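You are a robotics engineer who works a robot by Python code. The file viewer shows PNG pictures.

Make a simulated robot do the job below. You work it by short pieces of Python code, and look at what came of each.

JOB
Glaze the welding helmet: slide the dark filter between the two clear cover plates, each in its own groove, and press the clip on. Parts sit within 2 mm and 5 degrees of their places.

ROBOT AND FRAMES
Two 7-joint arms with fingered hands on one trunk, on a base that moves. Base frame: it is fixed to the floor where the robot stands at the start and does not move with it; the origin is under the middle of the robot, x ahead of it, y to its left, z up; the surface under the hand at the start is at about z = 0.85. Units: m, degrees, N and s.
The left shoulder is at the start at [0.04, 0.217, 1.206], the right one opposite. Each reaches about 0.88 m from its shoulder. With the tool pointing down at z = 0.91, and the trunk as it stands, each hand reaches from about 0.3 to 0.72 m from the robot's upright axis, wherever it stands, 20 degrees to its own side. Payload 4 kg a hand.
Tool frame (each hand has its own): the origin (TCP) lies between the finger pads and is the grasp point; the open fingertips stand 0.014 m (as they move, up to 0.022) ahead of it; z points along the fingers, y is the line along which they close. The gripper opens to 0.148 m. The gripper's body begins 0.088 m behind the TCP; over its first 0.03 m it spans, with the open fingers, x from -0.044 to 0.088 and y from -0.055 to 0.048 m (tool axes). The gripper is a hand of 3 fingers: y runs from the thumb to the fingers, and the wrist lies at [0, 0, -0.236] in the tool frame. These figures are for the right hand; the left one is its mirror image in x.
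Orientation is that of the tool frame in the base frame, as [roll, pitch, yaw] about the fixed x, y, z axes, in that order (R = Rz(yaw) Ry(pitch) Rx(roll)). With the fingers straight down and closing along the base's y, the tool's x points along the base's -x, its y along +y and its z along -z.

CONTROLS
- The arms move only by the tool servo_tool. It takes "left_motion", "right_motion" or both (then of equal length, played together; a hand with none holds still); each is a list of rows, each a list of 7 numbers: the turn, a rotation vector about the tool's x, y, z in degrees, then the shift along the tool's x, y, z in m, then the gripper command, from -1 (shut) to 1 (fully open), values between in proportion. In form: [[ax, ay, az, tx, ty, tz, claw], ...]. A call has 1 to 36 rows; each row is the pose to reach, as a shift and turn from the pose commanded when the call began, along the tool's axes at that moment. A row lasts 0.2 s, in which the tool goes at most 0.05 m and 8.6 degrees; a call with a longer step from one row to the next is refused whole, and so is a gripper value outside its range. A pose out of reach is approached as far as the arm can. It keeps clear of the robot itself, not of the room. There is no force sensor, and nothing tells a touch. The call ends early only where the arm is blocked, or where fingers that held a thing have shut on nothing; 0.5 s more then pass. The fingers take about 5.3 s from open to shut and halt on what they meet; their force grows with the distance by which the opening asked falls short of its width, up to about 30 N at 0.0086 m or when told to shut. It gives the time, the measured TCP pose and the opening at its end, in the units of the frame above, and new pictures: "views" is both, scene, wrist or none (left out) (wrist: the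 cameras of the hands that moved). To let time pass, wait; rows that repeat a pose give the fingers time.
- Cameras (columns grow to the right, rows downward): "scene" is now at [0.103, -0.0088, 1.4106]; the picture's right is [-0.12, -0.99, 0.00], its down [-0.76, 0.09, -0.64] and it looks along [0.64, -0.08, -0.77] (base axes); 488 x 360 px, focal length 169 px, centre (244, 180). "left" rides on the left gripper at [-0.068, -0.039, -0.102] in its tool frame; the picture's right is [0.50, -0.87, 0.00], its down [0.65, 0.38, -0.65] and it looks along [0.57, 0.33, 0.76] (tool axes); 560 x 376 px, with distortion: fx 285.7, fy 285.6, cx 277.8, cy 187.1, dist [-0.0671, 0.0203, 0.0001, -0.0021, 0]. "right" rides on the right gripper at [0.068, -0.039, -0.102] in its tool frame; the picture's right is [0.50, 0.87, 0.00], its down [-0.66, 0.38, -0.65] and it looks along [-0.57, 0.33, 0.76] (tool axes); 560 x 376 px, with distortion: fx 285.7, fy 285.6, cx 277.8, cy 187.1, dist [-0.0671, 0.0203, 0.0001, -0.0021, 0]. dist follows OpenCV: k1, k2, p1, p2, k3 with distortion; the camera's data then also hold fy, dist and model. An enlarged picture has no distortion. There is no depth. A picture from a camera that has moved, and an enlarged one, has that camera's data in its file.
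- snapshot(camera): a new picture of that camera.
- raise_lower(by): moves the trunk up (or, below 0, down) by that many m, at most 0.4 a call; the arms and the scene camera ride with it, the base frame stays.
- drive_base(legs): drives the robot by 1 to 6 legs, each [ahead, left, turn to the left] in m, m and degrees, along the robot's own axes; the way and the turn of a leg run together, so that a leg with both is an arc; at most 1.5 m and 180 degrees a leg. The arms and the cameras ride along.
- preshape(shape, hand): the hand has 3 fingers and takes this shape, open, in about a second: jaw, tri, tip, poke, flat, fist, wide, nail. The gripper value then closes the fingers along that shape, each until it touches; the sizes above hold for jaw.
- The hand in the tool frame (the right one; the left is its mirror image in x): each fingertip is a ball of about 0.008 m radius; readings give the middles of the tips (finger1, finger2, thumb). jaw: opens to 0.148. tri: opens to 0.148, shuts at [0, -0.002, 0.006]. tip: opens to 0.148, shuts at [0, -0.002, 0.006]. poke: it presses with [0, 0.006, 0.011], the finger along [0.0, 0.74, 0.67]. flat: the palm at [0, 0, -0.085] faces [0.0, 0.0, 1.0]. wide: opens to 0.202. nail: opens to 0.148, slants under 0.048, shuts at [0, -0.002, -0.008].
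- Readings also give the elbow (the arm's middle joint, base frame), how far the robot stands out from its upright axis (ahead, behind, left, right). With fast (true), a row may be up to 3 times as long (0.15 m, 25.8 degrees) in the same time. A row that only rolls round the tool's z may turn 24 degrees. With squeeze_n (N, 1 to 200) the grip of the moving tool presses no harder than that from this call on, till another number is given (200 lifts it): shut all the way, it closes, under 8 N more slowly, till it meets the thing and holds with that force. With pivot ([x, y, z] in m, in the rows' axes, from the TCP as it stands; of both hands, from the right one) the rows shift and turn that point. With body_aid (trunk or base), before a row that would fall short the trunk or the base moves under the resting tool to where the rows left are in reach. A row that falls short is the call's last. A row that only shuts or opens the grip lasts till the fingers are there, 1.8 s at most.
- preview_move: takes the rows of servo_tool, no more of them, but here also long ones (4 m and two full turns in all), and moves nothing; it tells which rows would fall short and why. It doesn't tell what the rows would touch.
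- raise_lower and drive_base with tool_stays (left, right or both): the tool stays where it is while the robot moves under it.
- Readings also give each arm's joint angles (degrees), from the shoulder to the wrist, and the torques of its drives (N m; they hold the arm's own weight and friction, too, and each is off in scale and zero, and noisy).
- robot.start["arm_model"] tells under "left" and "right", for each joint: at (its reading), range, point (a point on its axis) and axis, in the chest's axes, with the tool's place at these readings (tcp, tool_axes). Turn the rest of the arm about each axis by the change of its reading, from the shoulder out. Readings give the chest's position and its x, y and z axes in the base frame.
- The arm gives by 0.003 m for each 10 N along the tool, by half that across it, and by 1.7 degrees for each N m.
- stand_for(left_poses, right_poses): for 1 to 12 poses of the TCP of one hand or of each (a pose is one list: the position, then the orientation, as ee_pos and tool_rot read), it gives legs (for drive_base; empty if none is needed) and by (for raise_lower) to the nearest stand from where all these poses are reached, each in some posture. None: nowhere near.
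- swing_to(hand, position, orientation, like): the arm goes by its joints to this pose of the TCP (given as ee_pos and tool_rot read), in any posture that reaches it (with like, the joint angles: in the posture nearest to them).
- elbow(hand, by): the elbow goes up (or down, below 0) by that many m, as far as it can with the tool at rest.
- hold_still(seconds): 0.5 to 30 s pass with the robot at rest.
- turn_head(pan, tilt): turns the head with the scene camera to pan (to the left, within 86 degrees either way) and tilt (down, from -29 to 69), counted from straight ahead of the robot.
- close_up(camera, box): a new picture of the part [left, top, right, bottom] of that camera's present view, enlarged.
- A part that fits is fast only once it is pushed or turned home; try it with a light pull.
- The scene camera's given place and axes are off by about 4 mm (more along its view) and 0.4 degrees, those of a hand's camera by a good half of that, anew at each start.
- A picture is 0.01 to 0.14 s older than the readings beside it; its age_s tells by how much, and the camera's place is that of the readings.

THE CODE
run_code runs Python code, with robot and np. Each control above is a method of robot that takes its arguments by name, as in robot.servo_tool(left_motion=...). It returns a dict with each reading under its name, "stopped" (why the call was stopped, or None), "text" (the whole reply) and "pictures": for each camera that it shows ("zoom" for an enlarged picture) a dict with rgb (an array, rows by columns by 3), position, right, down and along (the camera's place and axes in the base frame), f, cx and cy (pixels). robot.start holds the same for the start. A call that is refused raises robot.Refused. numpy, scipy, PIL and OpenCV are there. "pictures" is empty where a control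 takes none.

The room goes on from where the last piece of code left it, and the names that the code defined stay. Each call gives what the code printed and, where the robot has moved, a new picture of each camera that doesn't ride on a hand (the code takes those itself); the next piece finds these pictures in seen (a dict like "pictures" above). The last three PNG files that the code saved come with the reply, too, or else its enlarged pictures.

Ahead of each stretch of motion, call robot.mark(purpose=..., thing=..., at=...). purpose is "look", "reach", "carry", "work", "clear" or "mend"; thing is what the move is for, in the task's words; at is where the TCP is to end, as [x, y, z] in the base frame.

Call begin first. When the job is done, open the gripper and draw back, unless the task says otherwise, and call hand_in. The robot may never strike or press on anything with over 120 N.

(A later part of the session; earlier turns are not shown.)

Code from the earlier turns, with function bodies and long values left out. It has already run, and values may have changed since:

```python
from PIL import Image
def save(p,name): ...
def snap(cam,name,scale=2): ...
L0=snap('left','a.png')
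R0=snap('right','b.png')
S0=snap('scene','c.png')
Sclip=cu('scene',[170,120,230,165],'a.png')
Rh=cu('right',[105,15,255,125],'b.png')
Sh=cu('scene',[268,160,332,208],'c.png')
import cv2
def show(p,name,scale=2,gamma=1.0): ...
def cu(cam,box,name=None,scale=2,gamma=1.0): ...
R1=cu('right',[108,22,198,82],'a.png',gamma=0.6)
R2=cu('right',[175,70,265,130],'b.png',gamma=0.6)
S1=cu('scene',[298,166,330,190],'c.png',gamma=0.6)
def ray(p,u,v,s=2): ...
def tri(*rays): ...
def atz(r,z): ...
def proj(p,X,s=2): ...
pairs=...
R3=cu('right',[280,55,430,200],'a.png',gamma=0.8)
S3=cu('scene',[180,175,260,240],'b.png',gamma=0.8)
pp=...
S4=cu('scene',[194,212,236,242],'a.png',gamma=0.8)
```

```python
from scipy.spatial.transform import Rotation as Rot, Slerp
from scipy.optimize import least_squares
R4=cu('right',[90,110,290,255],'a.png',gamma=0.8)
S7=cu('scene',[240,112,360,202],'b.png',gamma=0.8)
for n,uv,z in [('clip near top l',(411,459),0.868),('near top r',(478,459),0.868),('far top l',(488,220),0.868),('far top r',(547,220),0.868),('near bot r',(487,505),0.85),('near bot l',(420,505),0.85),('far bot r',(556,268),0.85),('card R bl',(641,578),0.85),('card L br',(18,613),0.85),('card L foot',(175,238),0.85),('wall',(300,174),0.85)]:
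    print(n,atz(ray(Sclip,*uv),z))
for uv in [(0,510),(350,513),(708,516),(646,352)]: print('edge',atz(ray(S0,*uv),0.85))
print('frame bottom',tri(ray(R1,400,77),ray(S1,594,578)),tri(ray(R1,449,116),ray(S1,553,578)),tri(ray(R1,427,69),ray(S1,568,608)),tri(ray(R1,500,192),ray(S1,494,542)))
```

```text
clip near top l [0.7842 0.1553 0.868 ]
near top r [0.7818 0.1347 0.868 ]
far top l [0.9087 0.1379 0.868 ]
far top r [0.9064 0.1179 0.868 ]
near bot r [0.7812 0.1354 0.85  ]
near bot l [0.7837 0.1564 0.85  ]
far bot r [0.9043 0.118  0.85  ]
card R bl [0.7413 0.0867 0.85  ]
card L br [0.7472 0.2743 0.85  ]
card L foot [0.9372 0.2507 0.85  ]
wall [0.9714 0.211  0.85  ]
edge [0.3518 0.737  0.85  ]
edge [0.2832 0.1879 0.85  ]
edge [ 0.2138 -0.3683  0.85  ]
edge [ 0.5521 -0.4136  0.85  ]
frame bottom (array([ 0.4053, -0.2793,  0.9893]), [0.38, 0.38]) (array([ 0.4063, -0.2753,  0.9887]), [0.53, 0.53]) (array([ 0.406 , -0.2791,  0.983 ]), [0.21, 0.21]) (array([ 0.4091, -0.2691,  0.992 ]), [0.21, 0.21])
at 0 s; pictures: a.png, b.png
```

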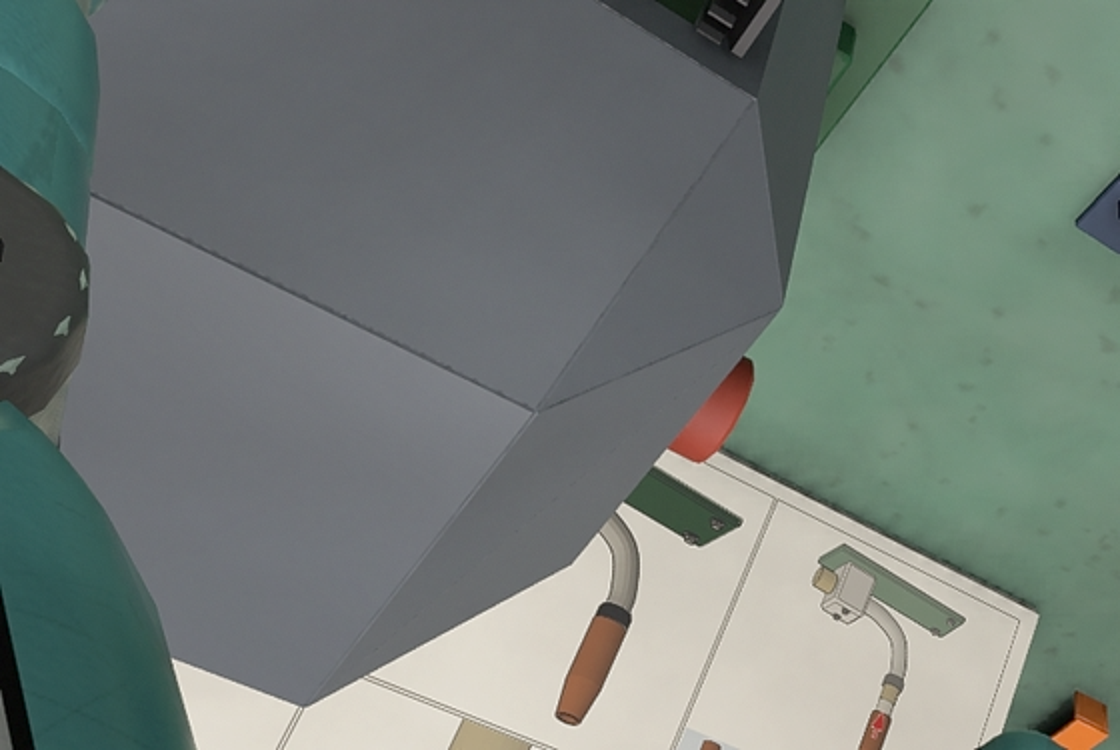

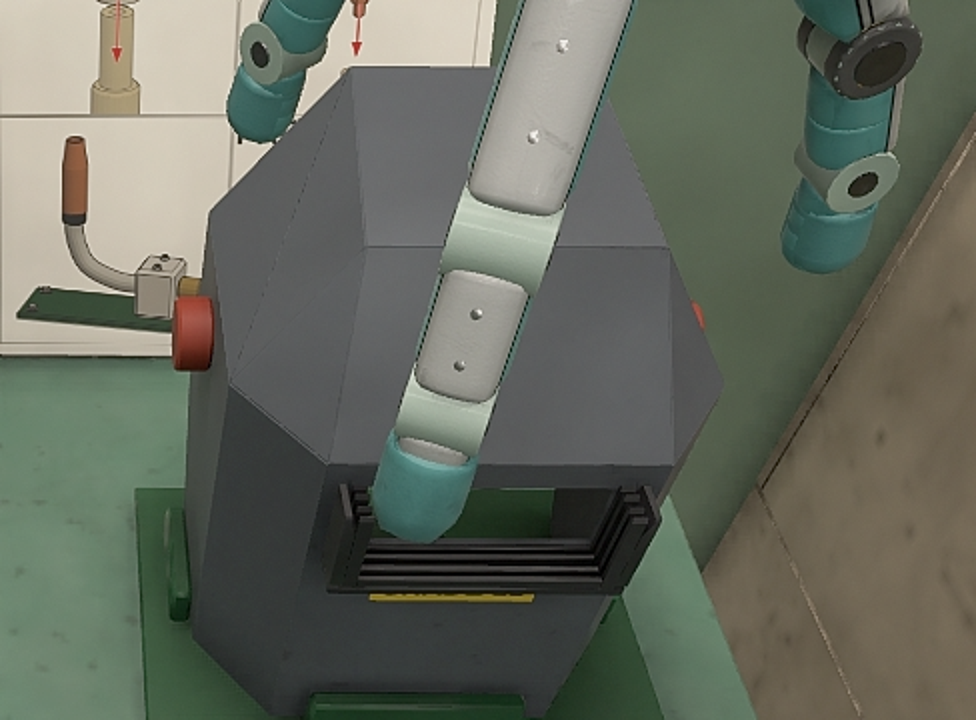

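```python
print('brow',tri(ray(R4,756,98),ray(S7,329,462)),'mid',tri(ray(R4,537,411),ray(S7,366,246)),'top',tri(ray(R4,303,707),ray(S7,350,67)))
print('clip',tri(ray(R4,1077,692),ray(Sclip,487,505)),tri(ray(R4,1080,720),ray(Sclip,478,459)))
AM=robot.start['arm_model']
st=robot.start
def fk(hand,q,chest=None):
    m=AM[hand]; Rm=np.eye(3); t=np.zeros(3); pts=[]
    for i in range(7):
        p=Rm@np.array(m['point'][i])+t; a=Rm@np.array(m['axis'][i]); a/=np.linalg.norm(a)
        Ri=Rot.from_rotvec(a*np.radians(q[i]-m['at'][i])).as_matrix()
        pts.append(p); Rm=Ri@Rm; t=Ri@(t-p)+p
    P=Rm@np.array(m['tcp'])+t; T=Rm@np.array(m['tool_axes']).T
    c=np.array(st['chest position']) if chest is None else np.array(chest); C=np.array(st['chest axes']).T
    return c+C@P, C@T, [c+C@p for p in pts]
def ik(hand,P,Rt,q0,chest=None,w=0.002):
    rg=np.array(AM[hand]['range'])
    def f(q):
        p,T,_=fk(hand,q,chest)
        return np.r_[(p-P)*100,Rot.from_matrix(T@Rt.T).as_rotvec()*20,(q-q0)*w]
    s=least_squares(f,np.clip(q0,rg[:,0]+.1,rg[:,1]-.1),bounds=(rg[:,0],rg[:,1]))
    return s.x,np.linalg.norm(s.fun[:6])
print(fk('right',st['right_joint angles'])[:2])
th=np.radians(-7.25); e1=np.array([np.cos(th),np.sin(th),0]); e2=np.array([-np.sin(th),np.cos(th),0]); ez=np.array([0,0,1.])
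def frame(y,z):
    y=np.array(y,float);z=np.array(z,float);z/=np.linalg.norm(z);y=y-z*(y@z);y/=np.linalg.norm(y);return np.c_[np.cross(y,z),y,z]
RA=frame(e1,-ez); RB=frame(-e1,-ez)
def pose(r,h): return np.array(r[h+'_ee_pos']),Rot.from_euler('xyz',r[h+'_tool_rot'],degrees=True).as_matrix()
def row(P0,R0,P,R,g): return [*map(float,Rot.from_matrix(R0.T@R).as_rotvec(degrees=True)),*map(float,R0.T@(P-P0)),float(g)]
for h in('right','left'):
  P0,Q0=pose(st,h)
  for n,Rt in(('A',RA),('B',RB)):
    q=np.array(st[h+'_joint angles'])
    tg=[np.array(x) for x in([0.361,0.066,0.90],[0.361,0.066,1.1],[0.427,-0.222,1.1],[0.427,-0.222,1.04],[0.525,0.046,0.9])]
    for P in tg:
        q,e=ik(h,P,Rt,q); print(h,n,P,q.round(0),round(e,3),fk(h,q)[2][3])
    print(robot.preview_move(**{h+'_motion':[row(P0,Q0,P,Rt,0) for P in tg]})['text'])
```

```text
brow (array([ 0.4421, -0.1601,  1.0356]), [0.68, 0.68]) mid (array([ 0.4916, -0.1766,  1.0973]), [1.08, 1.08]) top (array([ 0.5941, -0.1958,  1.1084]), [1.14, 1.14])
clip (array([0.7824, 0.1357, 0.8495]), [0.37, 0.37]) (array([0.7782, 0.1339, 0.8708]), [0.05, 0.05])
(array([ 0.3473, -0.1519,  1.2107]), array([[-1.    ,  0.001 ,  0.0039],
       [ 0.001 ,  1.    ,  0.0024],
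       [-0.0039,  0.0024, -1.    ]]))
right A [0.361 0.066 0.9  ] [  70.   -7.  -72.   65. -164.  158.  172.] 12.853 [ 0.3797 -0.141   1.0915]
right A [0.361 0.066 1.1  ] [  98.  -10.  -76.   63. -150.  164.  172.] 11.912 [ 0.3896 -0.1244  1.2648]
right A [ 0.427 -0.222  1.1  ] [  85.   43.  -58.  108. -155.  164.  172.] 3.498 [ 0.3233 -0.4494  1.1984]
right A [ 0.427 -0.222  1.04 ] [  72.   43.  -50.  112. -164.  164.  172.] 3.107 [ 0.3148 -0.4492  1.1358]
right A [0.525 0.046 0.9  ] [  80.  -23.  -61.   10. -164.  124.  172.] 6.075 [ 0.3634 -0.0502  1.1634]
right hand would fall short: row 1, 2, 3, 4, 5 (row 1: joint 6, 7 at its end (1 is at the shoulder); short by 0.183 m and 47.0 degrees; another posture of the arm reaches the last pose; with body_aid the robot looks for a place from which the rows are in reach)
right fingertips at the last pose, as now bent (base frame): [[0.573, 0.111, 0.895], [0.555, -0.029, 0.895], [0.442, 0.057, 0.895]]
right B [0.361 0.066 0.9  ] [  86.    3.  -98.  108. -128.  100.   82.] 0.001 [ 0.4048 -0.2074  1.1728]
right B [0.361 0.066 1.1  ] [ 106.    4.  -83.  104. -110.  114.   72.] 0.0 [ 0.3912 -0.2106  1.3102]
right B [ 0.427 -0.222  1.1  ] [ 111.   47.  -94.  114. -111.  117.   35.] 0.001 [ 0.2925 -0.4646  1.3024]
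right B [ 0.427 -0.222  1.04 ] [ 104.   48.  -95.  117. -115.  110.   40.] 0.0 [ 0.2982 -0.4698  1.2671]
right B [0.525 0.046 0.9  ] [  86.    3.  -97.   73. -122.   99.   47.] 0.001 [ 0.4048 -0.2032  1.1747]
every row is in reach
right fingertips at the last pose, as now bent (base frame): [[0.473, -0.019, 0.895], [0.491, 0.122, 0.895], [0.604, 0.036, 0.895]]
left A [0.361 0.066 0.9  ] [  92.   23. -107.  124. -124.   90. -112.] 0.001 [0.3869 0.3341 1.21  ]
left A [0.361 0.066 1.1  ] [ 113.   25.  -91.  121. -101.  105. -126.] 0.001 [0.356  0.3453 1.3389]
left A [ 0.427 -0.222  1.1  ] [ 109.  -23.  -91.   56. -109.  114. -145.] 0.065 [0.347  0.0456 1.3109]
left A [ 0.427 -0.222  1.04 ] [ 102.  -22.  -93.   60. -112.  108. -140.] 0.0 [0.3594 0.0491 1.2723]
left A [0.525 0.046 0.9  ] [  89.   16. -101.   85. -119.   94. -147.] 0.001 [0.3988 0.289  1.1913]
left hand would fall short: row 3, 4, 5 (row 3: the arm would meet the other arm; short by 0.152 m and 0.0 degrees; another posture of the arm reaches the last pose; with body_aid the robot looks for a place from which the rows are in reach)
left fingertips at the last pose, as now bent (base frame): [[0.556, -0.03, 0.896], [0.574, 0.111, 0.896], [0.443, 0.056, 0.895]]
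left B [0.361 0.066 0.9  ] [  64.   23.  -73.  124. -160.  138.   35.] 0.002 [0.3544 0.335  1.06  ]
left B [0.361 0.066 1.1  ] [  88.   20.  -61.  121. -141.  154.   31.] 0.0 [0.393  0.3141 1.2111]
left B [ 0.427 -0.222  1.1  ] [ 107.  -23.  -87.   56. -114.  117.   33.] 0.07 [0.3498 0.0456 1.3023]
left B [ 0.427 -0.222  1.04 ] [ 100.  -22.  -90.   60. -117.  112.   39.] 0.0 [0.3614 0.0494 1.2624]
left B [0.525 0.046 0.9  ] [  86.   16.  -97.   85. -123.   98.   32.] 0.001 [0.3975 0.2911 1.1777]
left hand would fall short: row 3, 4, 5 (row 3: the arm would meet the other arm; short by 0.149 m and 0.0 degrees; another posture of the arm reaches the last pose; with body_aid the robot looks for a place from which the rows are in reach)
left fingertips at the last pose, as now bent (base frame): [[0.492, 0.122, 0.896], [0.474, -0.019, 0.895], [0.605, 0.036, 0.896]]
at 0 s; pictures: scene
```

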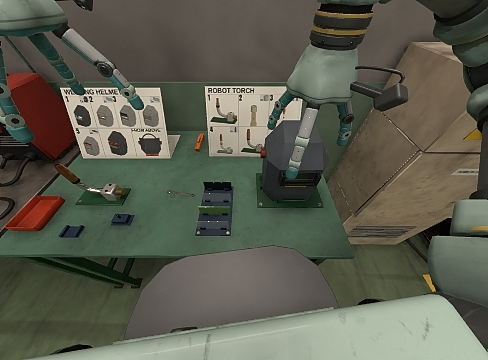

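```python
def aty(r,y):
    o,d=r;return o+d*(y-o[1])/d[1]
for uv in [(612,130),(675,195),(665,112),(690,170),(720,235),(750,295),(798,383),(820,440),(845,520)]:
    print(uv,aty(ray(L0,*uv),0.0),aty(ray(L0,*uv),0.1),aty(ray(L0,*uv),0.15))
cu('left',[290,0,560,280],'a.png',gamma=0.8)
def eul(R): return Rot.from_matrix(R).as_euler('xyz',degrees=True)
Pc=np.array([0.845,0.139,0.88])
for tilt in (0,20,35,50):
    z=-ez*np.cos(np.radians(tilt))+e1*np.sin(np.radians(tilt))
    for h in ('left','right'):
        print(tilt,h,robot.stand_for(**{h+'_poses':[[*map(float,Pc),*map(float,eul(frame(e2,z)))]]})['text'])
```

```text
(612, 130) [1.2259 0.     3.7321] [0.7893 0.1    2.3759] [0.571  0.15   1.6978]
(675, 195) [3.7767 0.     8.2154] [1.869  0.1    4.2736] [0.9152 0.15   2.3028]
(665, 112) [-2.9487  0.     -8.6956] [-0.9778  0.1    -2.8847] [0.0076 0.15   0.0207]
(690, 170) [-4.3239  0.     -9.1886] [-1.5599  0.1    -3.0935] [-0.178   0.15   -0.0459]
(720, 235) [-4.9013  0.     -7.5353] [-1.8044  0.1    -2.3936] [-0.2559  0.15    0.1772]
(750, 295) [-4.3089  0.     -4.8641] [-1.5536  0.1    -1.2629] [-0.1759  0.15    0.5377]
(798, 383) [-3.0196  0.     -1.8963] [-1.0079  0.1    -0.0066] [-0.002   0.15    0.9382]
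(820, 440) [-3.7466  0.     -1.8701] [-1.3156  0.1     0.0045] [-0.1001  0.15    0.9418]
(845, 520) [-7.0162  0.     -3.0008] [-2.6996  0.1    -0.4742] [-0.5413  0.15    0.7892]
0 left legs: [[0.075, 0.075, 0.0], [0.0, 0.0, -60.0]]
by: -0.2
0 right legs: [[0.075, 0.15, 0.0], [0.0, 0.0, 60.0]]
by: -0.1
20 left legs: [[0.075, 0.0, 0.0], [0.0, 0.0, -60.0]]
by: -0.2
20 right legs: [[0.075, 0.075, 0.0], [0.0, 0.0, 60.0]]
by: -0.2
35 left legs: [[0.075, 0.0, 0.0], [0.0, 0.0, -30.0]]
by: -0.2
35 right legs: [[0.075, 0.225, 0.0], [0.0, 0.0, 30.0]]
by: -0.2
50 left legs: [[0.075, 0.0, 0.0], [0.0, 0.0, -15.0]]
by: -0.2
50 right legs: [[0.075, 0.075, 0.0], [0.0, 0.0, 30.0]]
by: -0.2
at 0 s; pictures: scene, a.png
```

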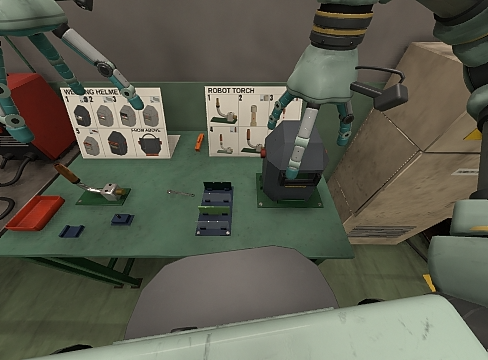

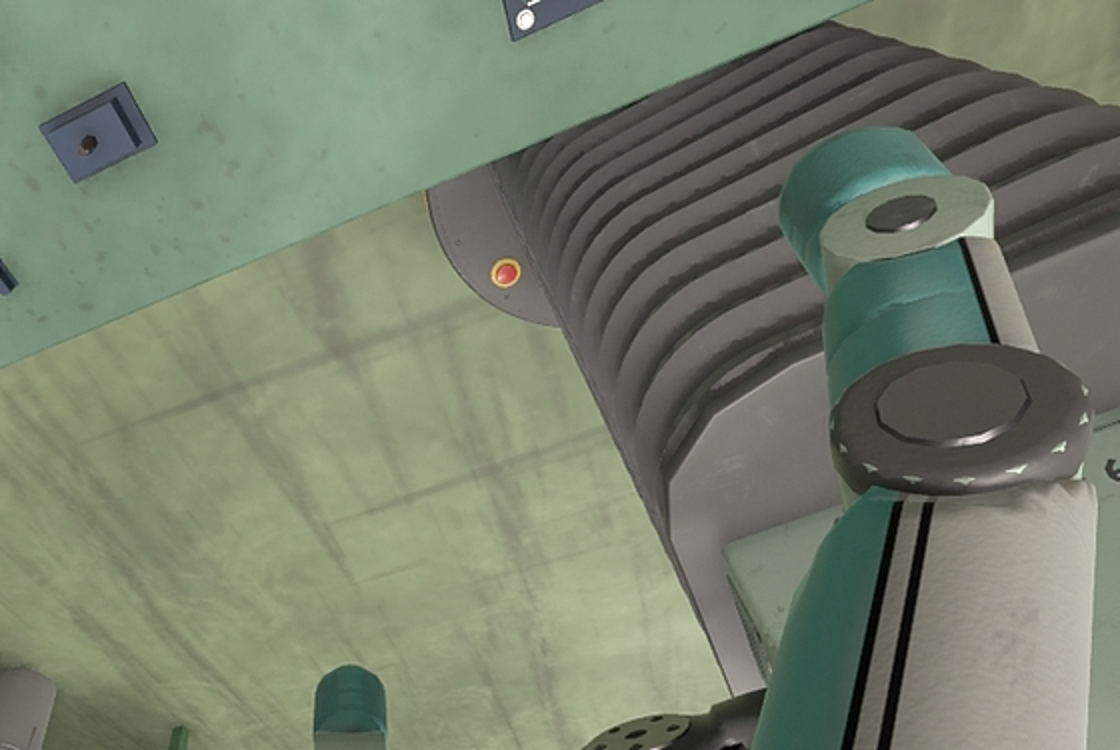

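```python
from scipy.interpolate import CubicSpline, PchipInterpolator
CMD={h:list(pose(st,h))+[1.0] for h in('left','right')}
last=st
def gc(gap): return float(np.clip(2*gap/0.148-1,-1,1))
def report(r,h):
    print('t',r['t'],'stopped',r['stopped'])
    P,Q=pose(r,h)
    print(' pos',P,'rot',r[h+'_tool_rot'],'gap',r[h+'_finger_gap'],'| err mm',((P-CMD[h][0])*1000).round(1),'deg',Rot.from_matrix(Q@CMD[h][1].T).as_rotvec(degrees=True).round(2))
    print(' tips',r[h+'_fingertips']); print(' q',r[h+'_joint angles'],'tau',r[h+'_joint torques']); print(' chest',r['chest position'],'base',r['robot x, y, heading'])
def play(h,poses,**kw):
    global last
    P0,Q0,g0=CMD[h]
    rows=[row(P0,Q0,P,Q,g) for P,Q,g in poses]
    r=robot.servo_tool(**{h+'_motion':rows},**kw)
    CMD[h]=[np.array(poses[-1][0]),np.array(poses[-1][1]),poses[-1][2]]
    last=r; report(r,h)
    if r['stopped']: print(r['text'])
    return r
def path(h,pts,Q=None,g=None,n=None,v=0.035,rspan=(0,1),gspan=(0,1),bez=False):
    P0,Q0,g0=CMD[h]
    Q=Q0 if Q is None else Q; g=g0 if g is None else g
    W=np.array([P0]+[np.array(p,float) for p in pts])
    s=np.linspace(0,1,400)
    if len(W)==2: C=W[0]+s[:,None]*(W[1]-W[0])
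    elif bez:
        from scipy.special import comb
        m=len(W)-1; C=sum(comb(m,i)*((1-s)**(m-i)*s**i)[:,None]*W[i] for i in range(m+1))
    else:
        d=np.r_[0,np.cumsum(np.linalg.norm(np.diff(W,axis=0),axis=1))]; C=PchipInterpolator(d/d[-1],W)(s)
    al=np.r_[0,np.cumsum(np.linalg.norm(np.diff(C,axis=0),axis=1))]+s*1e-9
    rv=Rot.from_matrix(Q0.T@Q).as_rotvec()
    if n is None: n=max(2,int(np.ceil(max(al[-1]/v,np.degrees(np.linalg.norm(rv))/7.5/(rspan[1]-rspan[0]))*1.35)))
    out=[]
    for i in range(1,n+1):
        t=i/n; a=0.25
        u=(t*t/(2*a) if t<a else (t-a/2 if t<1-a else 1-a-(1-t)**2/(2*a)))/(1-a)
        P=np.array([np.interp(u*al[-1],al,C[:,k]) for k in range(3)])
        ur=np.clip((u-rspan[0])/(rspan[1]-rspan[0]),0,1); ug=np.clip((t-gspan[0])/(gspan[1]-gspan[0]),0,1)
        out.append((P,Q0@Rot.from_rotvec(rv*ur).as_matrix(),g0+(g-g0)*ug))
    return out
def prev(h,poses):
    P0,Q0,g0=CMD[h]; print(robot.preview_move(**{h+'_motion':[row(P0,Q0,P,Q,g) for P,Q,g in poses]})['text'])
c1=np.array([0.3614,0.0664,0.9055])
tgt=c1-0.003*e1+0.035*ez
ps=path('right',[[0.358,0.03,1.10],tgt],RB,gc(0.036),n=20,bez=True)
prev('right',ps)
robot.mark(purpose='reach',thing='first clear cover plate',at=[float(x) for x in c1-0.003*e1])
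r=play('right',ps)
R5=snap('right','a.png')
S8=cu('scene',[160,140,280,230],'b.png')
```

```text
every row is in reach
right fingertips at the last pose, as now bent (base frame): [[0.307, 0.002, 0.935], [0.325, 0.143, 0.935], [0.438, 0.057, 0.935]]
t 5.5 stopped None
 pos [0.3569 0.0668 0.94  ] rot [-180.0, -0.3, -97.2] gap 0.0351 | err mm [-1.5  0.  -0.5] deg [-0.3   0.04  0.05]
 tips [[0.0219, 0.0129, 0.006], [-0.0223, 0.0133, 0.0052], [0.0005, -0.0259, 0.0056]]
 q [90.3, 3.1, -95.4, 110.5, -123.8, 102.6, 82.8] tau [17.02, 0.88, 6.7, 0.48, 0.04, 0.03, -0.01]
 chest [0.0055, 0.0018, 1.205] base [-0.0017, -0.0013, 0.2]
at 6 s; pictures: scene, a.png, b.png
```

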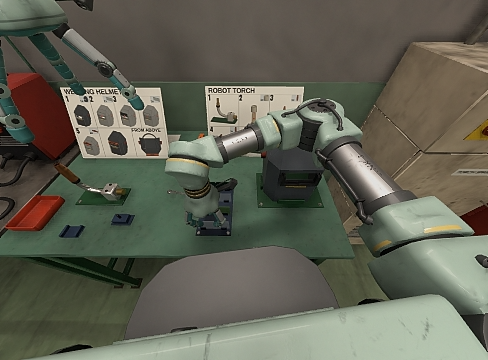

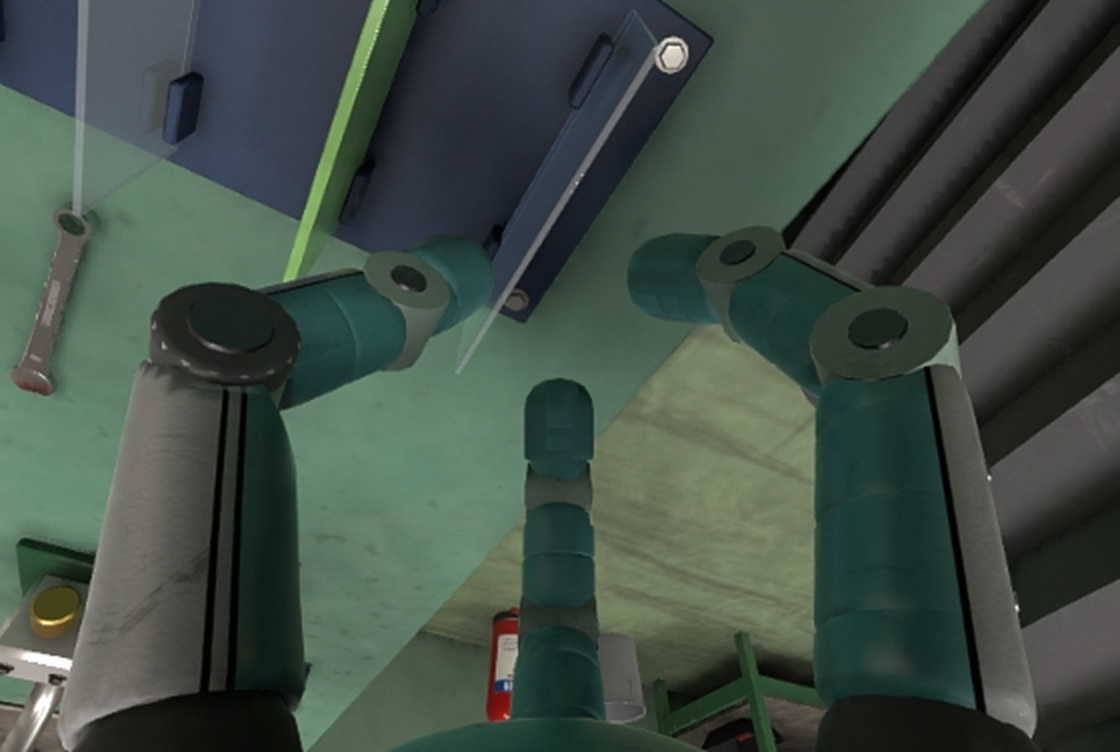

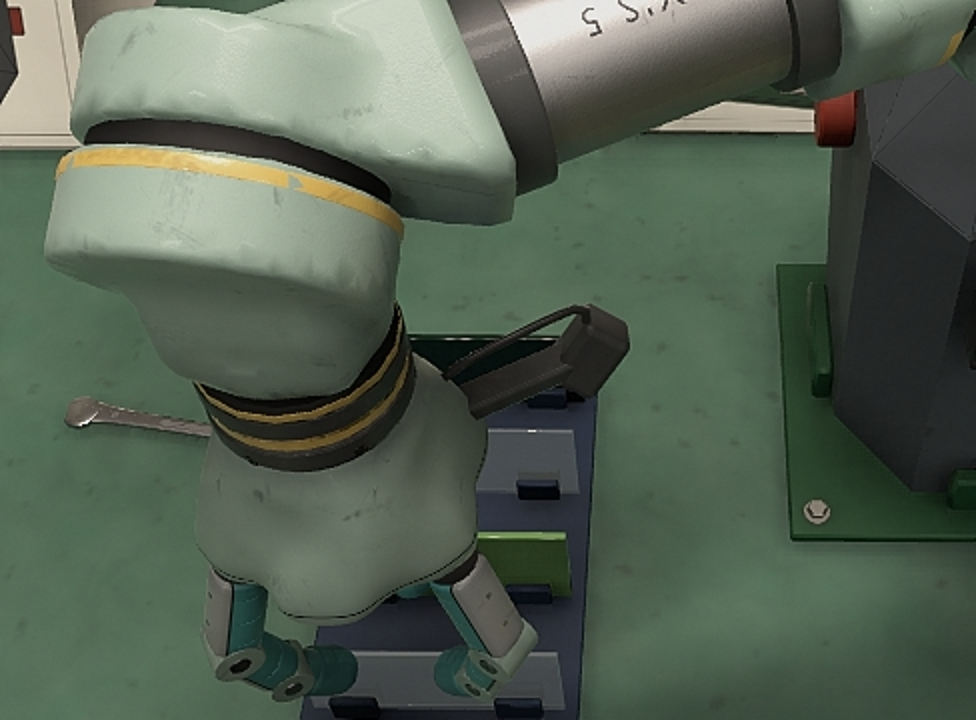

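```python
R6=cu('right',[280,0,370,60],'a.png',gamma=0.7)
R7=cu('right',[200,135,290,195],'b.png',gamma=0.7)
S9=cu('scene',[272,162,330,205],'c.png',gamma=0.6)
for p in (R5,R6,R7,S9): print({k:(v if k!='rgb' else v.shape) for k,v in p.items()})
P,Q=pose(last,'right')
def totool(r,P,Q): return Q.T@(r[0]-P),Q.T@r[1]
def atx(r,x):
    o,d=r;return o+d*(x-o[0])/d[0]
print(totool(ray(R5,560,376),P,Q))
for uv in[(406,279),(231,322),(365,268),(448,292),(150,330)]: print(atx(totool(ray(R5,*uv),P,Q),0.009))
print(proj(R5,[[0.3547,0.0128,0.906],[0.3681,0.12,0.9052],[0.3392,0.0187,0.8568],[0.3519,0.1188,0.8559]]))
print(proj(R5,[P+Q@np.array(t) for t in last['right_fingertips']]))
```

```text
{'position': array([ 0.3853, -0.0042,  1.0433]), 'right': array([-0.9222, -0.3868,  0.0026]), 'down': array([-0.2922,  0.7009,  0.6506]), 'along': array([-0.2536,  0.5992, -0.7594]), 'f': 285.7, 'cx': 277.8, 'cy': 187.1, 'fy': 285.6, 'dist': array([-0.0671,  0.0203,  0.0001, -0.0021,  0.    ]), 'model': 'radial', 'age_s': 0.033, 'rgb': (376, 560, 3)}
{'position': array([ 0.3853, -0.0042,  1.0433]), 'right': array([-0.9222, -0.3868,  0.0026]), 'down': array([-0.2922,  0.7009,  0.6506]), 'along': array([-0.2536,  0.5992, -0.7594]), 'f': 1653.4, 'cx': -3.9, 'cy': 1120.8, 'age_s': 0.033, 'rgb': (375, 560, 3)}
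{'position': array([ 0.3853, -0.0042,  1.0433]), 'right': array([-0.9222, -0.3868,  0.0026]), 'down': array([-0.2922,  0.7009,  0.6506]), 'along': array([-0.2536,  0.5992, -0.7594]), 'f': 1768.0, 'cx': 484.1, 'cy': 325.3, 'age_s': 0.033, 'rgb': (375, 560, 3)}
{'position': array([ 0.1034, -0.0072,  1.4106]), 'right': array([-0.1161, -0.9932,  0.0018]), 'down': array([-0.7615,  0.0879, -0.6422]), 'along': array([ 0.6377, -0.0759, -0.7666]), 'f': 1412.3, 'cx': -233.2, 'cy': 150.7, 'age_s': 0.052, 'rgb': (360, 488, 3)}
(array([ 0.0674, -0.0371, -0.1029]), array([-0.5648,  0.3345,  0.7543]))
[ 0.009  -0.0335 -0.0169]
[ 0.009  -0.0525 -0.0428]
[ 0.009  -0.0404 -0.019 ]
[ 0.009  -0.0259 -0.0152]
[ 0.009  -0.0593 -0.0492]
[[652.5692  61.0904]
 [454.4654 381.1274]
 [666.2193  67.0014]
 [511.6811 308.2305]]
[[649.4751 271.2688]
 [551.1819 401.3665]
 [446.3025 268.7737]]
at 6 s; pictures: a.png, b.png, c.png
```

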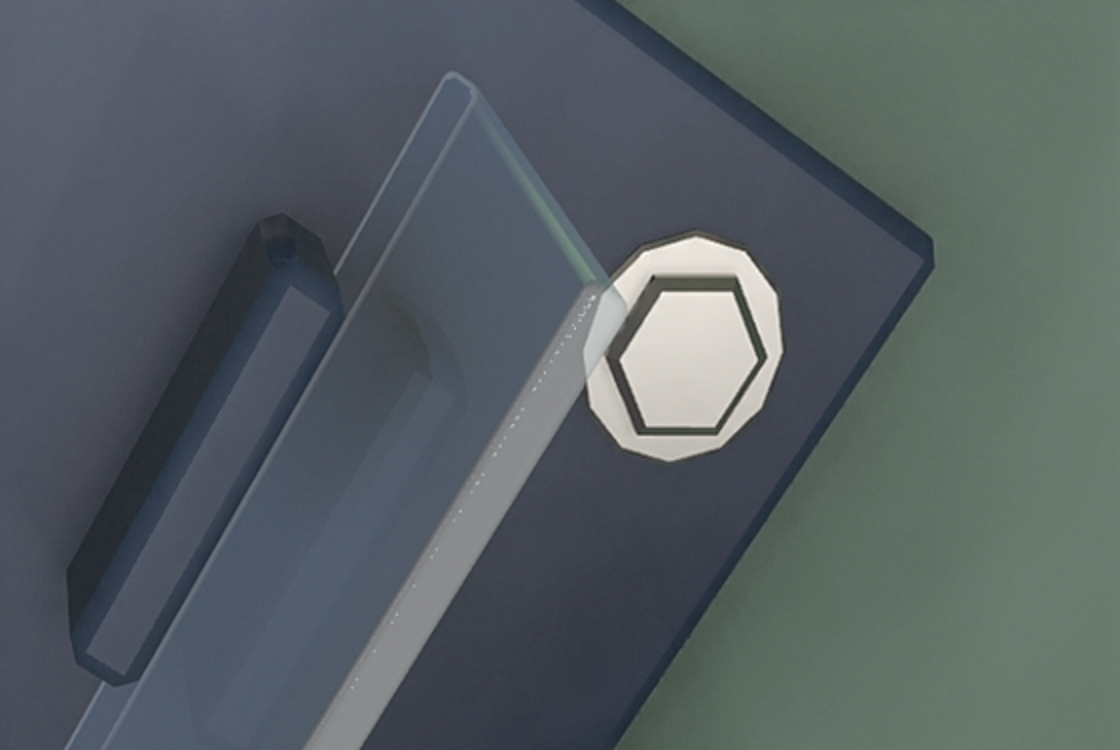

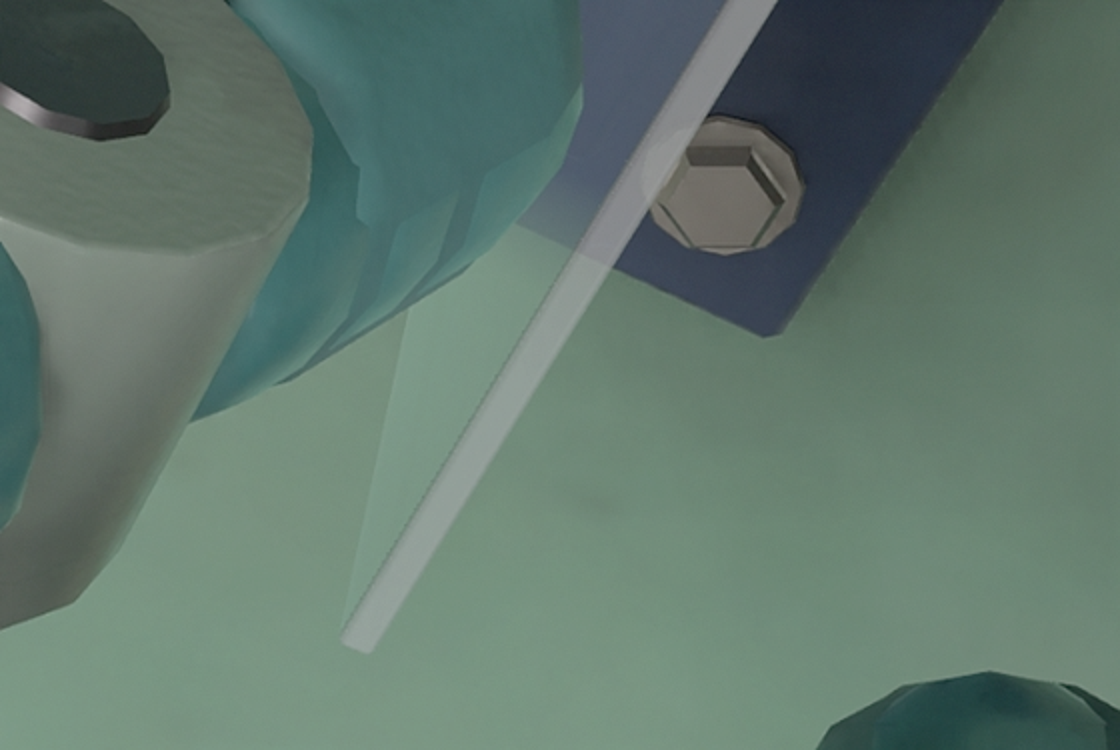

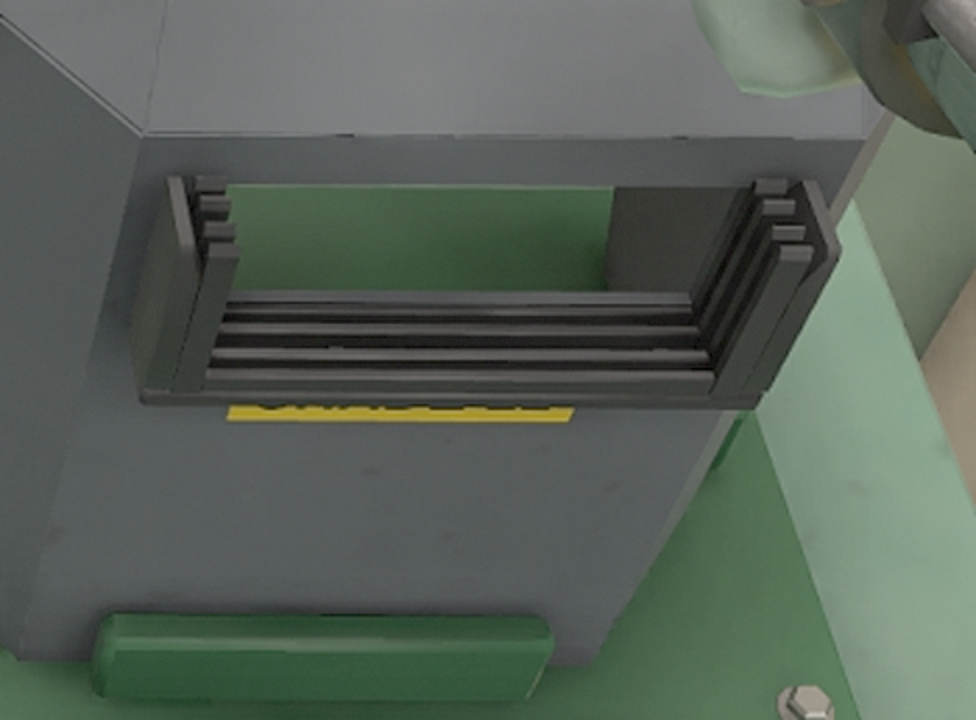

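```python
S10=cu('scene',[272,164,304,188],'a.png',gamma=0.55)
S11=cu('scene',[298,166,330,190],'b.png',gamma=0.55)
R8=cu('right',[170,95,400,250],'c.png',gamma=0.6)
```

```text
at 6 s; pictures: a.png, b.png, c.png
```

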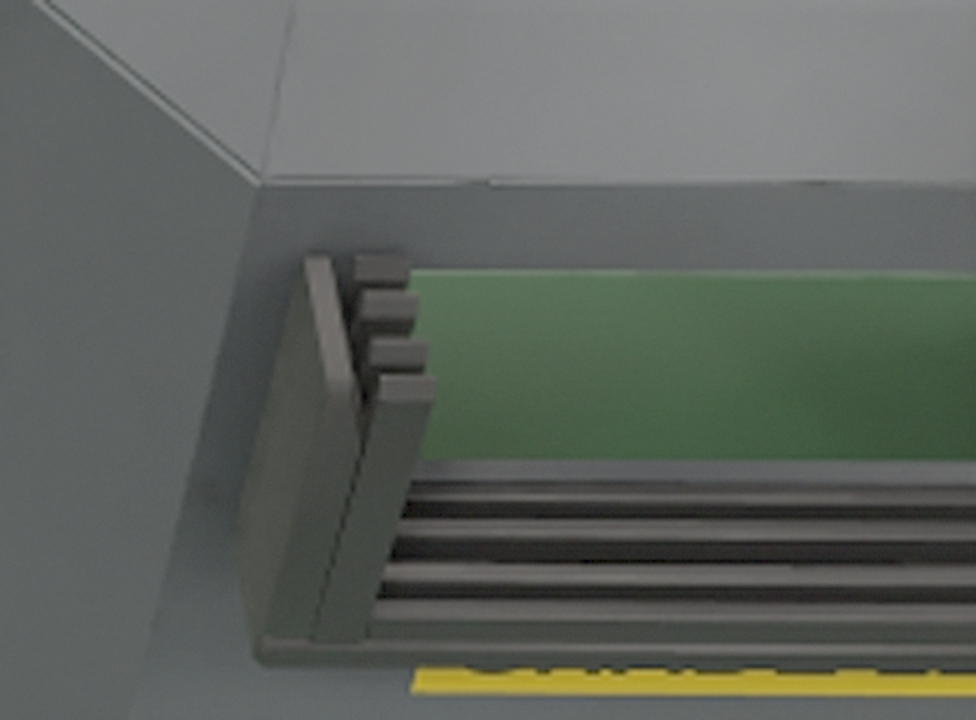

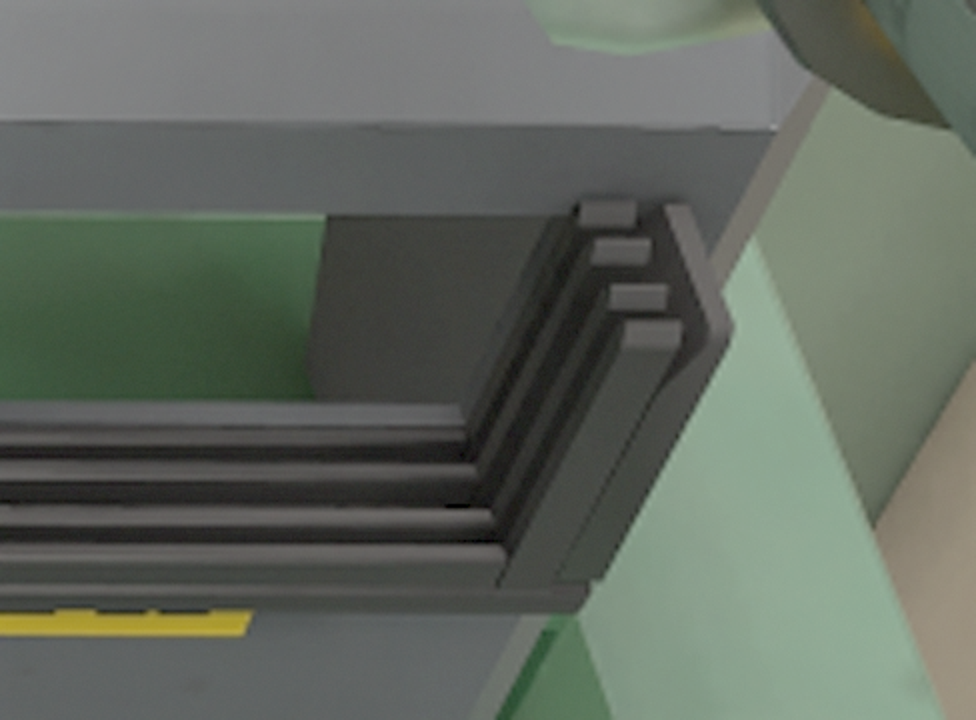

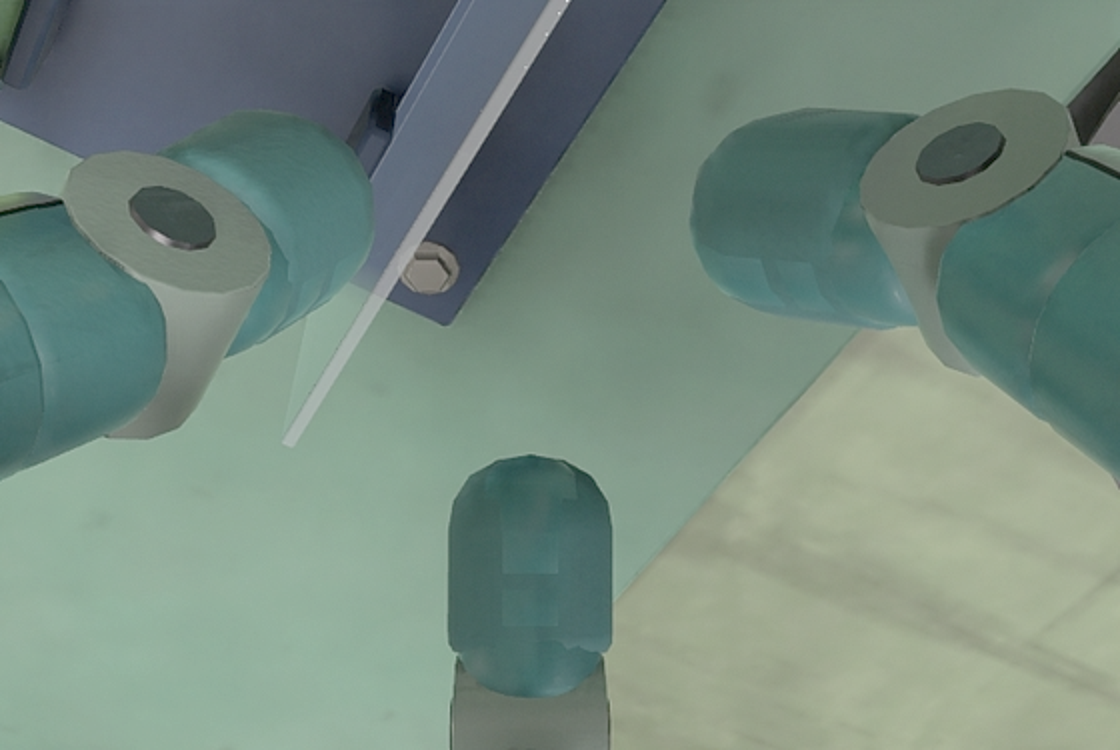

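```python
CT=np.array([0.068,-0.039,-0.102])
a_=np.radians(30); tl=np.arccos(0.7575)
al_t=np.array([-np.cos(a_)*np.sin(tl),np.sin(a_)*np.sin(tl),np.cos(tl)]); ri_t=np.array([np.sin(a_),np.cos(a_),0]); CR=np.c_[ri_t,np.cross(al_t,ri_t),al_t]
print(CR.T)
def camR(p):
    M=np.c_[p['right'],p['down'],p['along']];U,_,V=np.linalg.svd(M);return U@V
def toolpose(p):
    Q=camR(p)@CR.T; return np.array(p['position'])-Q@CT,Q
for p in(R0,R5): P,Q=toolpose(p); print(P,eul(Q))
def corr(p,d):
    M=camR(p); q={k:v for k,v in p.items()}
    q['position']=np.array(p['position'])+M@d[:3]; M=M@Rot.from_rotvec(d[3:6]).as_matrix()
    q['right'],q['down'],q['along']=M.T; return q
def isS(p): return p['rgb'].shape[1]==488
OBS=[] # (pic,name,u,v,sigma)
for k,(a,b) in pp.items():
    if k in('g Rb','d Rb'): continue
    sg=2.0 if 'rack' in k or k=='hplate' else 1.2
    OBS+= [(R3,k,*a,sg),(S3,k,*b,sg)]
OBS+=[(R6,'c1 R',607,296,4),(R7,'c1 L',355,648,3),(R6,'boltR',688,360,3),(R7,'boltL',721,206,3),(S4,'boltR',787,490,2),(S4,'boltL',99,486,2),(S4,'c1 R',796,238,2),(S4,'c1 L',22,234,2)]
for i,(a,b,c,d) in enumerate([((329,294),(260,246),(612,321),(669,321)),((311,351),(238,303),(599,282),(655,282)),((286,417),(213,370),(583,236),(639,236)),((265,470),(193,425),(570,201),(626,201))]):
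    OBS+=[(R1,f'H r{i} i R',*a,3),(R1,f'H r{i} o R',*b,3),(S1,f'H r{i} i R',*c,3),(S1,f'H r{i} o R',*d,3)]
for i,(a,b,c,d) in enumerate([((598,416),(654,452),(436,377),(380,377)),((569,460),(625,496),(427,339),(371,339)),((534,513),(590,547),(418,292),(362,292)),((506,556),(560,589),(410,257),(356,256))]):
    OBS+=[(R2,f'H r{i} i L',*a,3),(R2,f'H r{i} o L',*b,3),(S10,f'H r{i} i L',*c,3),(S10,f'H r{i} o L',*d,3)]
OBS+=[(R1,'H wb i R',158,401,3),(R1,'H wb o R',127,381,3),(R1,'H wf i R',220,219,4),(R1,'H wf o R',191,199,4),(R2,'H wb i L',589,606,3),(R2,'H wb o L',612,622,3),(R2,'H wf i L',684,471,3),(R2,'H wf o L',706,486,3),
 (S1,'H wb i R',652,201,3),(S1,'H wb o R',674,201,3),(S10,'H wb i L',329,256,3),(S10,'H wb o L',305,256,3),
 (R2,'H brow o L',648,722,5),(S10,'H brow o L',260,183,5),(Rh,'H brow o R',66,263,3),(S1,'H brow o R',762,126,5),
 (R1,'H fl o R',400,77,4),(R1,'H fl i R',449,116,4),(S1,'H fl o R',594,578,4),(S1,'H fl i R',553,578,4),(R2,'H fl i L',722,262,4),(R2,'H fl o L',763,289,4),(S10,'H fl i L',311,640,4),(S10,'H fl o L',266,638,4)]
HP=dict(x=0.424,y=-0.222,z=1.026,yaw=-0.127,r0=-0.008,r1=-0.003,r3=0.008,ri=0.049,ro=0.055,wi=0.057,wo=0.059,wb=0.008,wf=-0.008,bd=0.009,bw=0.064,bz=0.01,fz=-0.04,fd=-0.009,fi=0.055,fo=0.059)
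def hframe(H):
    c,s=np.cos(H['yaw']),np.sin(H['yaw']); return np.array([H['x'],H['y'],H['z']]),np.array([[c,-s,0],[s,c,0],[0,0,1]])
def hpt(H,name):
    _,a,b,c=name.split(); sg=1 if c=='L' else -1
    if a[0]=='r': l=[-H['r1'] if a=='r2' else H[a],sg*H['r'+b],0]
    elif a[0]=='w': l=[H[a],sg*H['w'+b],0]
    elif a=='brow': l=[H['bd'],sg*H['bw'],H['bz']]
    else: l=[H['fd'],sg*H['f'+b],H['fz']]
    o,M=hframe(H); return o+M@np.array(l)
PT={k:tri(ray(R3,*a),ray(S3,*b))[0] for k,(a,b) in pp.items() if k not in('g Rb','d Rb')}
TIPS=[(R8,[0,-0.0257,0.0057],[(374,200),(360,158),(330,130),(300,116),(260,110),(362,252)]),(R8,[0.0222,0.0129,0.0057],[(690,222),(697,180),(718,148),(755,122),(704,262),(735,295)]),(R8,[-0.0222,0.0129,0.0057],[(530,455),(495,460),(565,461),(470,478),(595,482)])]
DS=np.zeros(6);DR=np.zeros(6)
def BA(usetips=True,verbose=True):
    global DS,DR,HP,PT
    hk=list(HP);pk=list(PT)
    x0=np.r_[DS,DR,0.0085,[HP[k] for k in hk],np.concatenate([PT[k] for k in pk])]
    def un(x): return x[:6],x[6:12],x[12],dict(zip(hk,x[13:13+len(hk)])),dict(zip(pk,x[13+len(hk):].reshape(-1,3)))
    def f(x):
        ds,dr,rb,H,T=un(x); cache={}; res=[]
        def C(p):
            if id(p) not in cache: cache[id(p)]=corr(p,ds if isS(p) else dr)
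            return cache[id(p)]
        for p,n,u,v,sg in OBS:
            X=hpt(H,n) if n.startswith('H ') else T[n]
            res+=list((proj(C(p),X)[0]-[u,v])/sg)
        res+=list(ds/[.004,.004,.006,.007,.007,.007])+list(dr/[.0023,.0023,.003,.004,.004,.004])+[(rb-0.0085)/0.001]
        zs=[T[a+b][2] for a in('c1','g','c2','d') for b in(' R',' L')]; res+=list((np.array(zs)-np.mean(zs))/0.0002)
        res+=[(T['boltR'][2]-T['boltL'][2])/0.0001,(T['rack nr'][2]-T['rack fr'][2])/0.0003,(T['rack nr'][2]-T['rack nl'][2])/0.0003]
        if usetips:
          for p,t,uvs in TIPS:
            P,Q=toolpose(p);X=P+Q@np.array(t)
            for uv in uvs:
                o,d=ray(C(p),*uv);res.append((np.linalg.norm(np.cross(X-o,d))-rb)/0.0008)
        return np.array(res)
    s=least_squares(f,x0,x_scale=0.001); DS,DR,rb,HP,PT=un(s.x)
    sd=np.sqrt(np.diag(np.linalg.inv(s.jac.T@s.jac)))
    print('cost',2*s.cost,len(s.fun),'rb',rb);print('DS',DS,'\nDR',DR,'\nsd',sd[6:17]);print({k:round(float(v),4) for k,v in HP.items()},np.degrees(HP['yaw']))
    for i,o in enumerate(OBS):
        e=s.fun[2*i:2*i+2]
        if np.abs(e).max()>1.6: print('  res',o[1],o[2:4],(e*o[4]).round(1))
    if verbose:
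      for a in('c1','g','c2','d'):
        d=PT[a+' L']-PT[a+' R'];print(a,(PT[a+' L']+PT[a+' R'])/2,np.linalg.norm(d).round(4),np.degrees(np.arctan2(-d[0],d[1])).round(2))
      print(PT['rack nr'])
BA(False);BA(True)
```

```text
[[ 0.5     0.866   0.    ]
 [-0.656   0.3787 -0.6528]
 [-0.5654  0.3264  0.7575]]
[ 0.3511 -0.1497  1.2068] [179.8424   0.0327 179.8307]
[0.355  0.0678 0.9411] [179.9526  -0.2194 -97.2415]
cost 25.34661637334966 212 rb 0.0085
DS [ 0.0006 -0.0011  0.0061 -0.0011  0.002   0.003 ] 
DR [-0.0007  0.001   0.0004  0.0018 -0.0021 -0.0026] 
sd [0.001  0.0016 0.0019 0.0021 0.0027 0.003  0.001  0.001  0.0008 0.0026 0.0037]
{'x': 0.4273, 'y': -0.2252, 'z': 1.0223, 'yaw': -0.1269, 'r0': -0.0083, 'r1': -0.0031, 'r3': 0.0082, 'ri': 0.0488, 'ro': 0.0544, 'wi': 0.0573, 'wo': 0.0597, 'wb': 0.0081, 'wf': -0.0084, 'bd': 0.0098, 'bw': 0.0658, 'bz': 0.0094, 'fz': -0.0398, 'fd': -0.01, 'fi': 0.0547, 'fo': 0.0593} -7.2696713784009175
c1 [0.3625 0.0637 0.9069] 0.1067 -7.19
g [0.4166 0.0568 0.9069] 0.1069 -7.15
c2 [0.4708 0.0498 0.9069] 0.1061 -7.09
d [0.5251 0.0427 0.9069] 0.1065 -7.05
[0.3306 0.008  0.8554]
cost 31.162784321151516 229 rb 0.008084371755411966
DS [ 0.0003 -0.0006  0.0072 -0.0021  0.0011  0.0012] 
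DR [-0.001   0.0008  0.0019  0.003   0.0004 -0.0037] 
sd [0.0004 0.0005 0.0012 0.0018 0.0022 0.0024 0.0003 0.0008 0.0006 0.0016 0.0029]
{'x': 0.4279, 'y': -0.2246, 'z': 1.0205, 'yaw': -0.1246, 'r0': -0.0083, 'r1': -0.0031, 'r3': 0.0082, 'ri': 0.0488, 'ro': 0.0545, 'wi': 0.0574, 'wo': 0.0598, 'wb': 0.0081, 'wf': -0.0084, 'bd': 0.0098, 'bw': 0.0658, 'bz': 0.0094, 'fz': -0.0398, 'fd': -0.0101, 'fi': 0.0548, 'fo': 0.0593} -7.137583276150522
c1 [0.3622 0.0643 0.9055] 0.1067 -7.07
g [0.4163 0.0575 0.9055] 0.1069 -7.02
c2 [0.4705 0.0506 0.9055] 0.1061 -6.95
d [0.5247 0.0436 0.9055] 0.1065 -6.92
[0.3304 0.0085 0.8541]
at 6 s; pictures: none, as the robot has not moved
```

```python
th=np.radians(-7.1); e1=np.array([np.cos(th),np.sin(th),0]); e2=np.array([-np.sin(th),np.cos(th),0]); RB=frame(-e1,-ez)
def now():
    return toolpose(robot.snapshot(camera='right')['pictures']['right'])
def tocmd(P,Q):
    Pn,Qn=now(); return P+CMD['right'][0]-Pn, CMD['right'][1]@Qn.T@Q
def fl(x): return [float(v) for v in x]
c1=(PT['c1 L']+PT['c1 R'])/2
Pg,Qg=tocmd(c1-0.003*e1-0.0005*ez,RB)
robot.mark(purpose='reach',thing='first clear cover plate',at=fl(Pg))
r=play('right',path('right',[Pg],Qg,gc(0.022),n=5))
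P,Q=now();print(P,eul(Q))
R9=snap('right','a.png')
R10=cu('right',[190,80,370,220],'b.png',gamma=0.7)
print(proj(corr(R10,DR),[PT['c1 L'],c1,PT['c1 R']]))
```

```text
t 6.9 stopped None
 pos [0.36   0.0627 0.9048] rot [179.9, 0.1, -97.2] gap 0.0238 | err mm [-2.6 -1.   0.4] deg [-0.1   0.16 -0.09]
 tips [[0.014, 0.0085, 0.0055], [-0.0136, 0.0086, 0.0052], [0.0001, -0.0175, 0.0055]]
 q [86.6, 3.9, -98.4, 109.8, -127.1, 99.7, 83.1] tau [16.23, 0.33, 6.12, 0.32, -0.1, -0.07, 0.05]
 chest [0.0056, 0.0018, 1.205] base [-0.0017, -0.0013, 0.2]
[0.3584 0.0635 0.9042] [179.8622   0.2087 -97.2581]
[[258.53   842.6467]
 [510.2911 486.3414]
 [922.7084 -97.3331]]
at 7 s; pictures: scene, a.png, b.png
```

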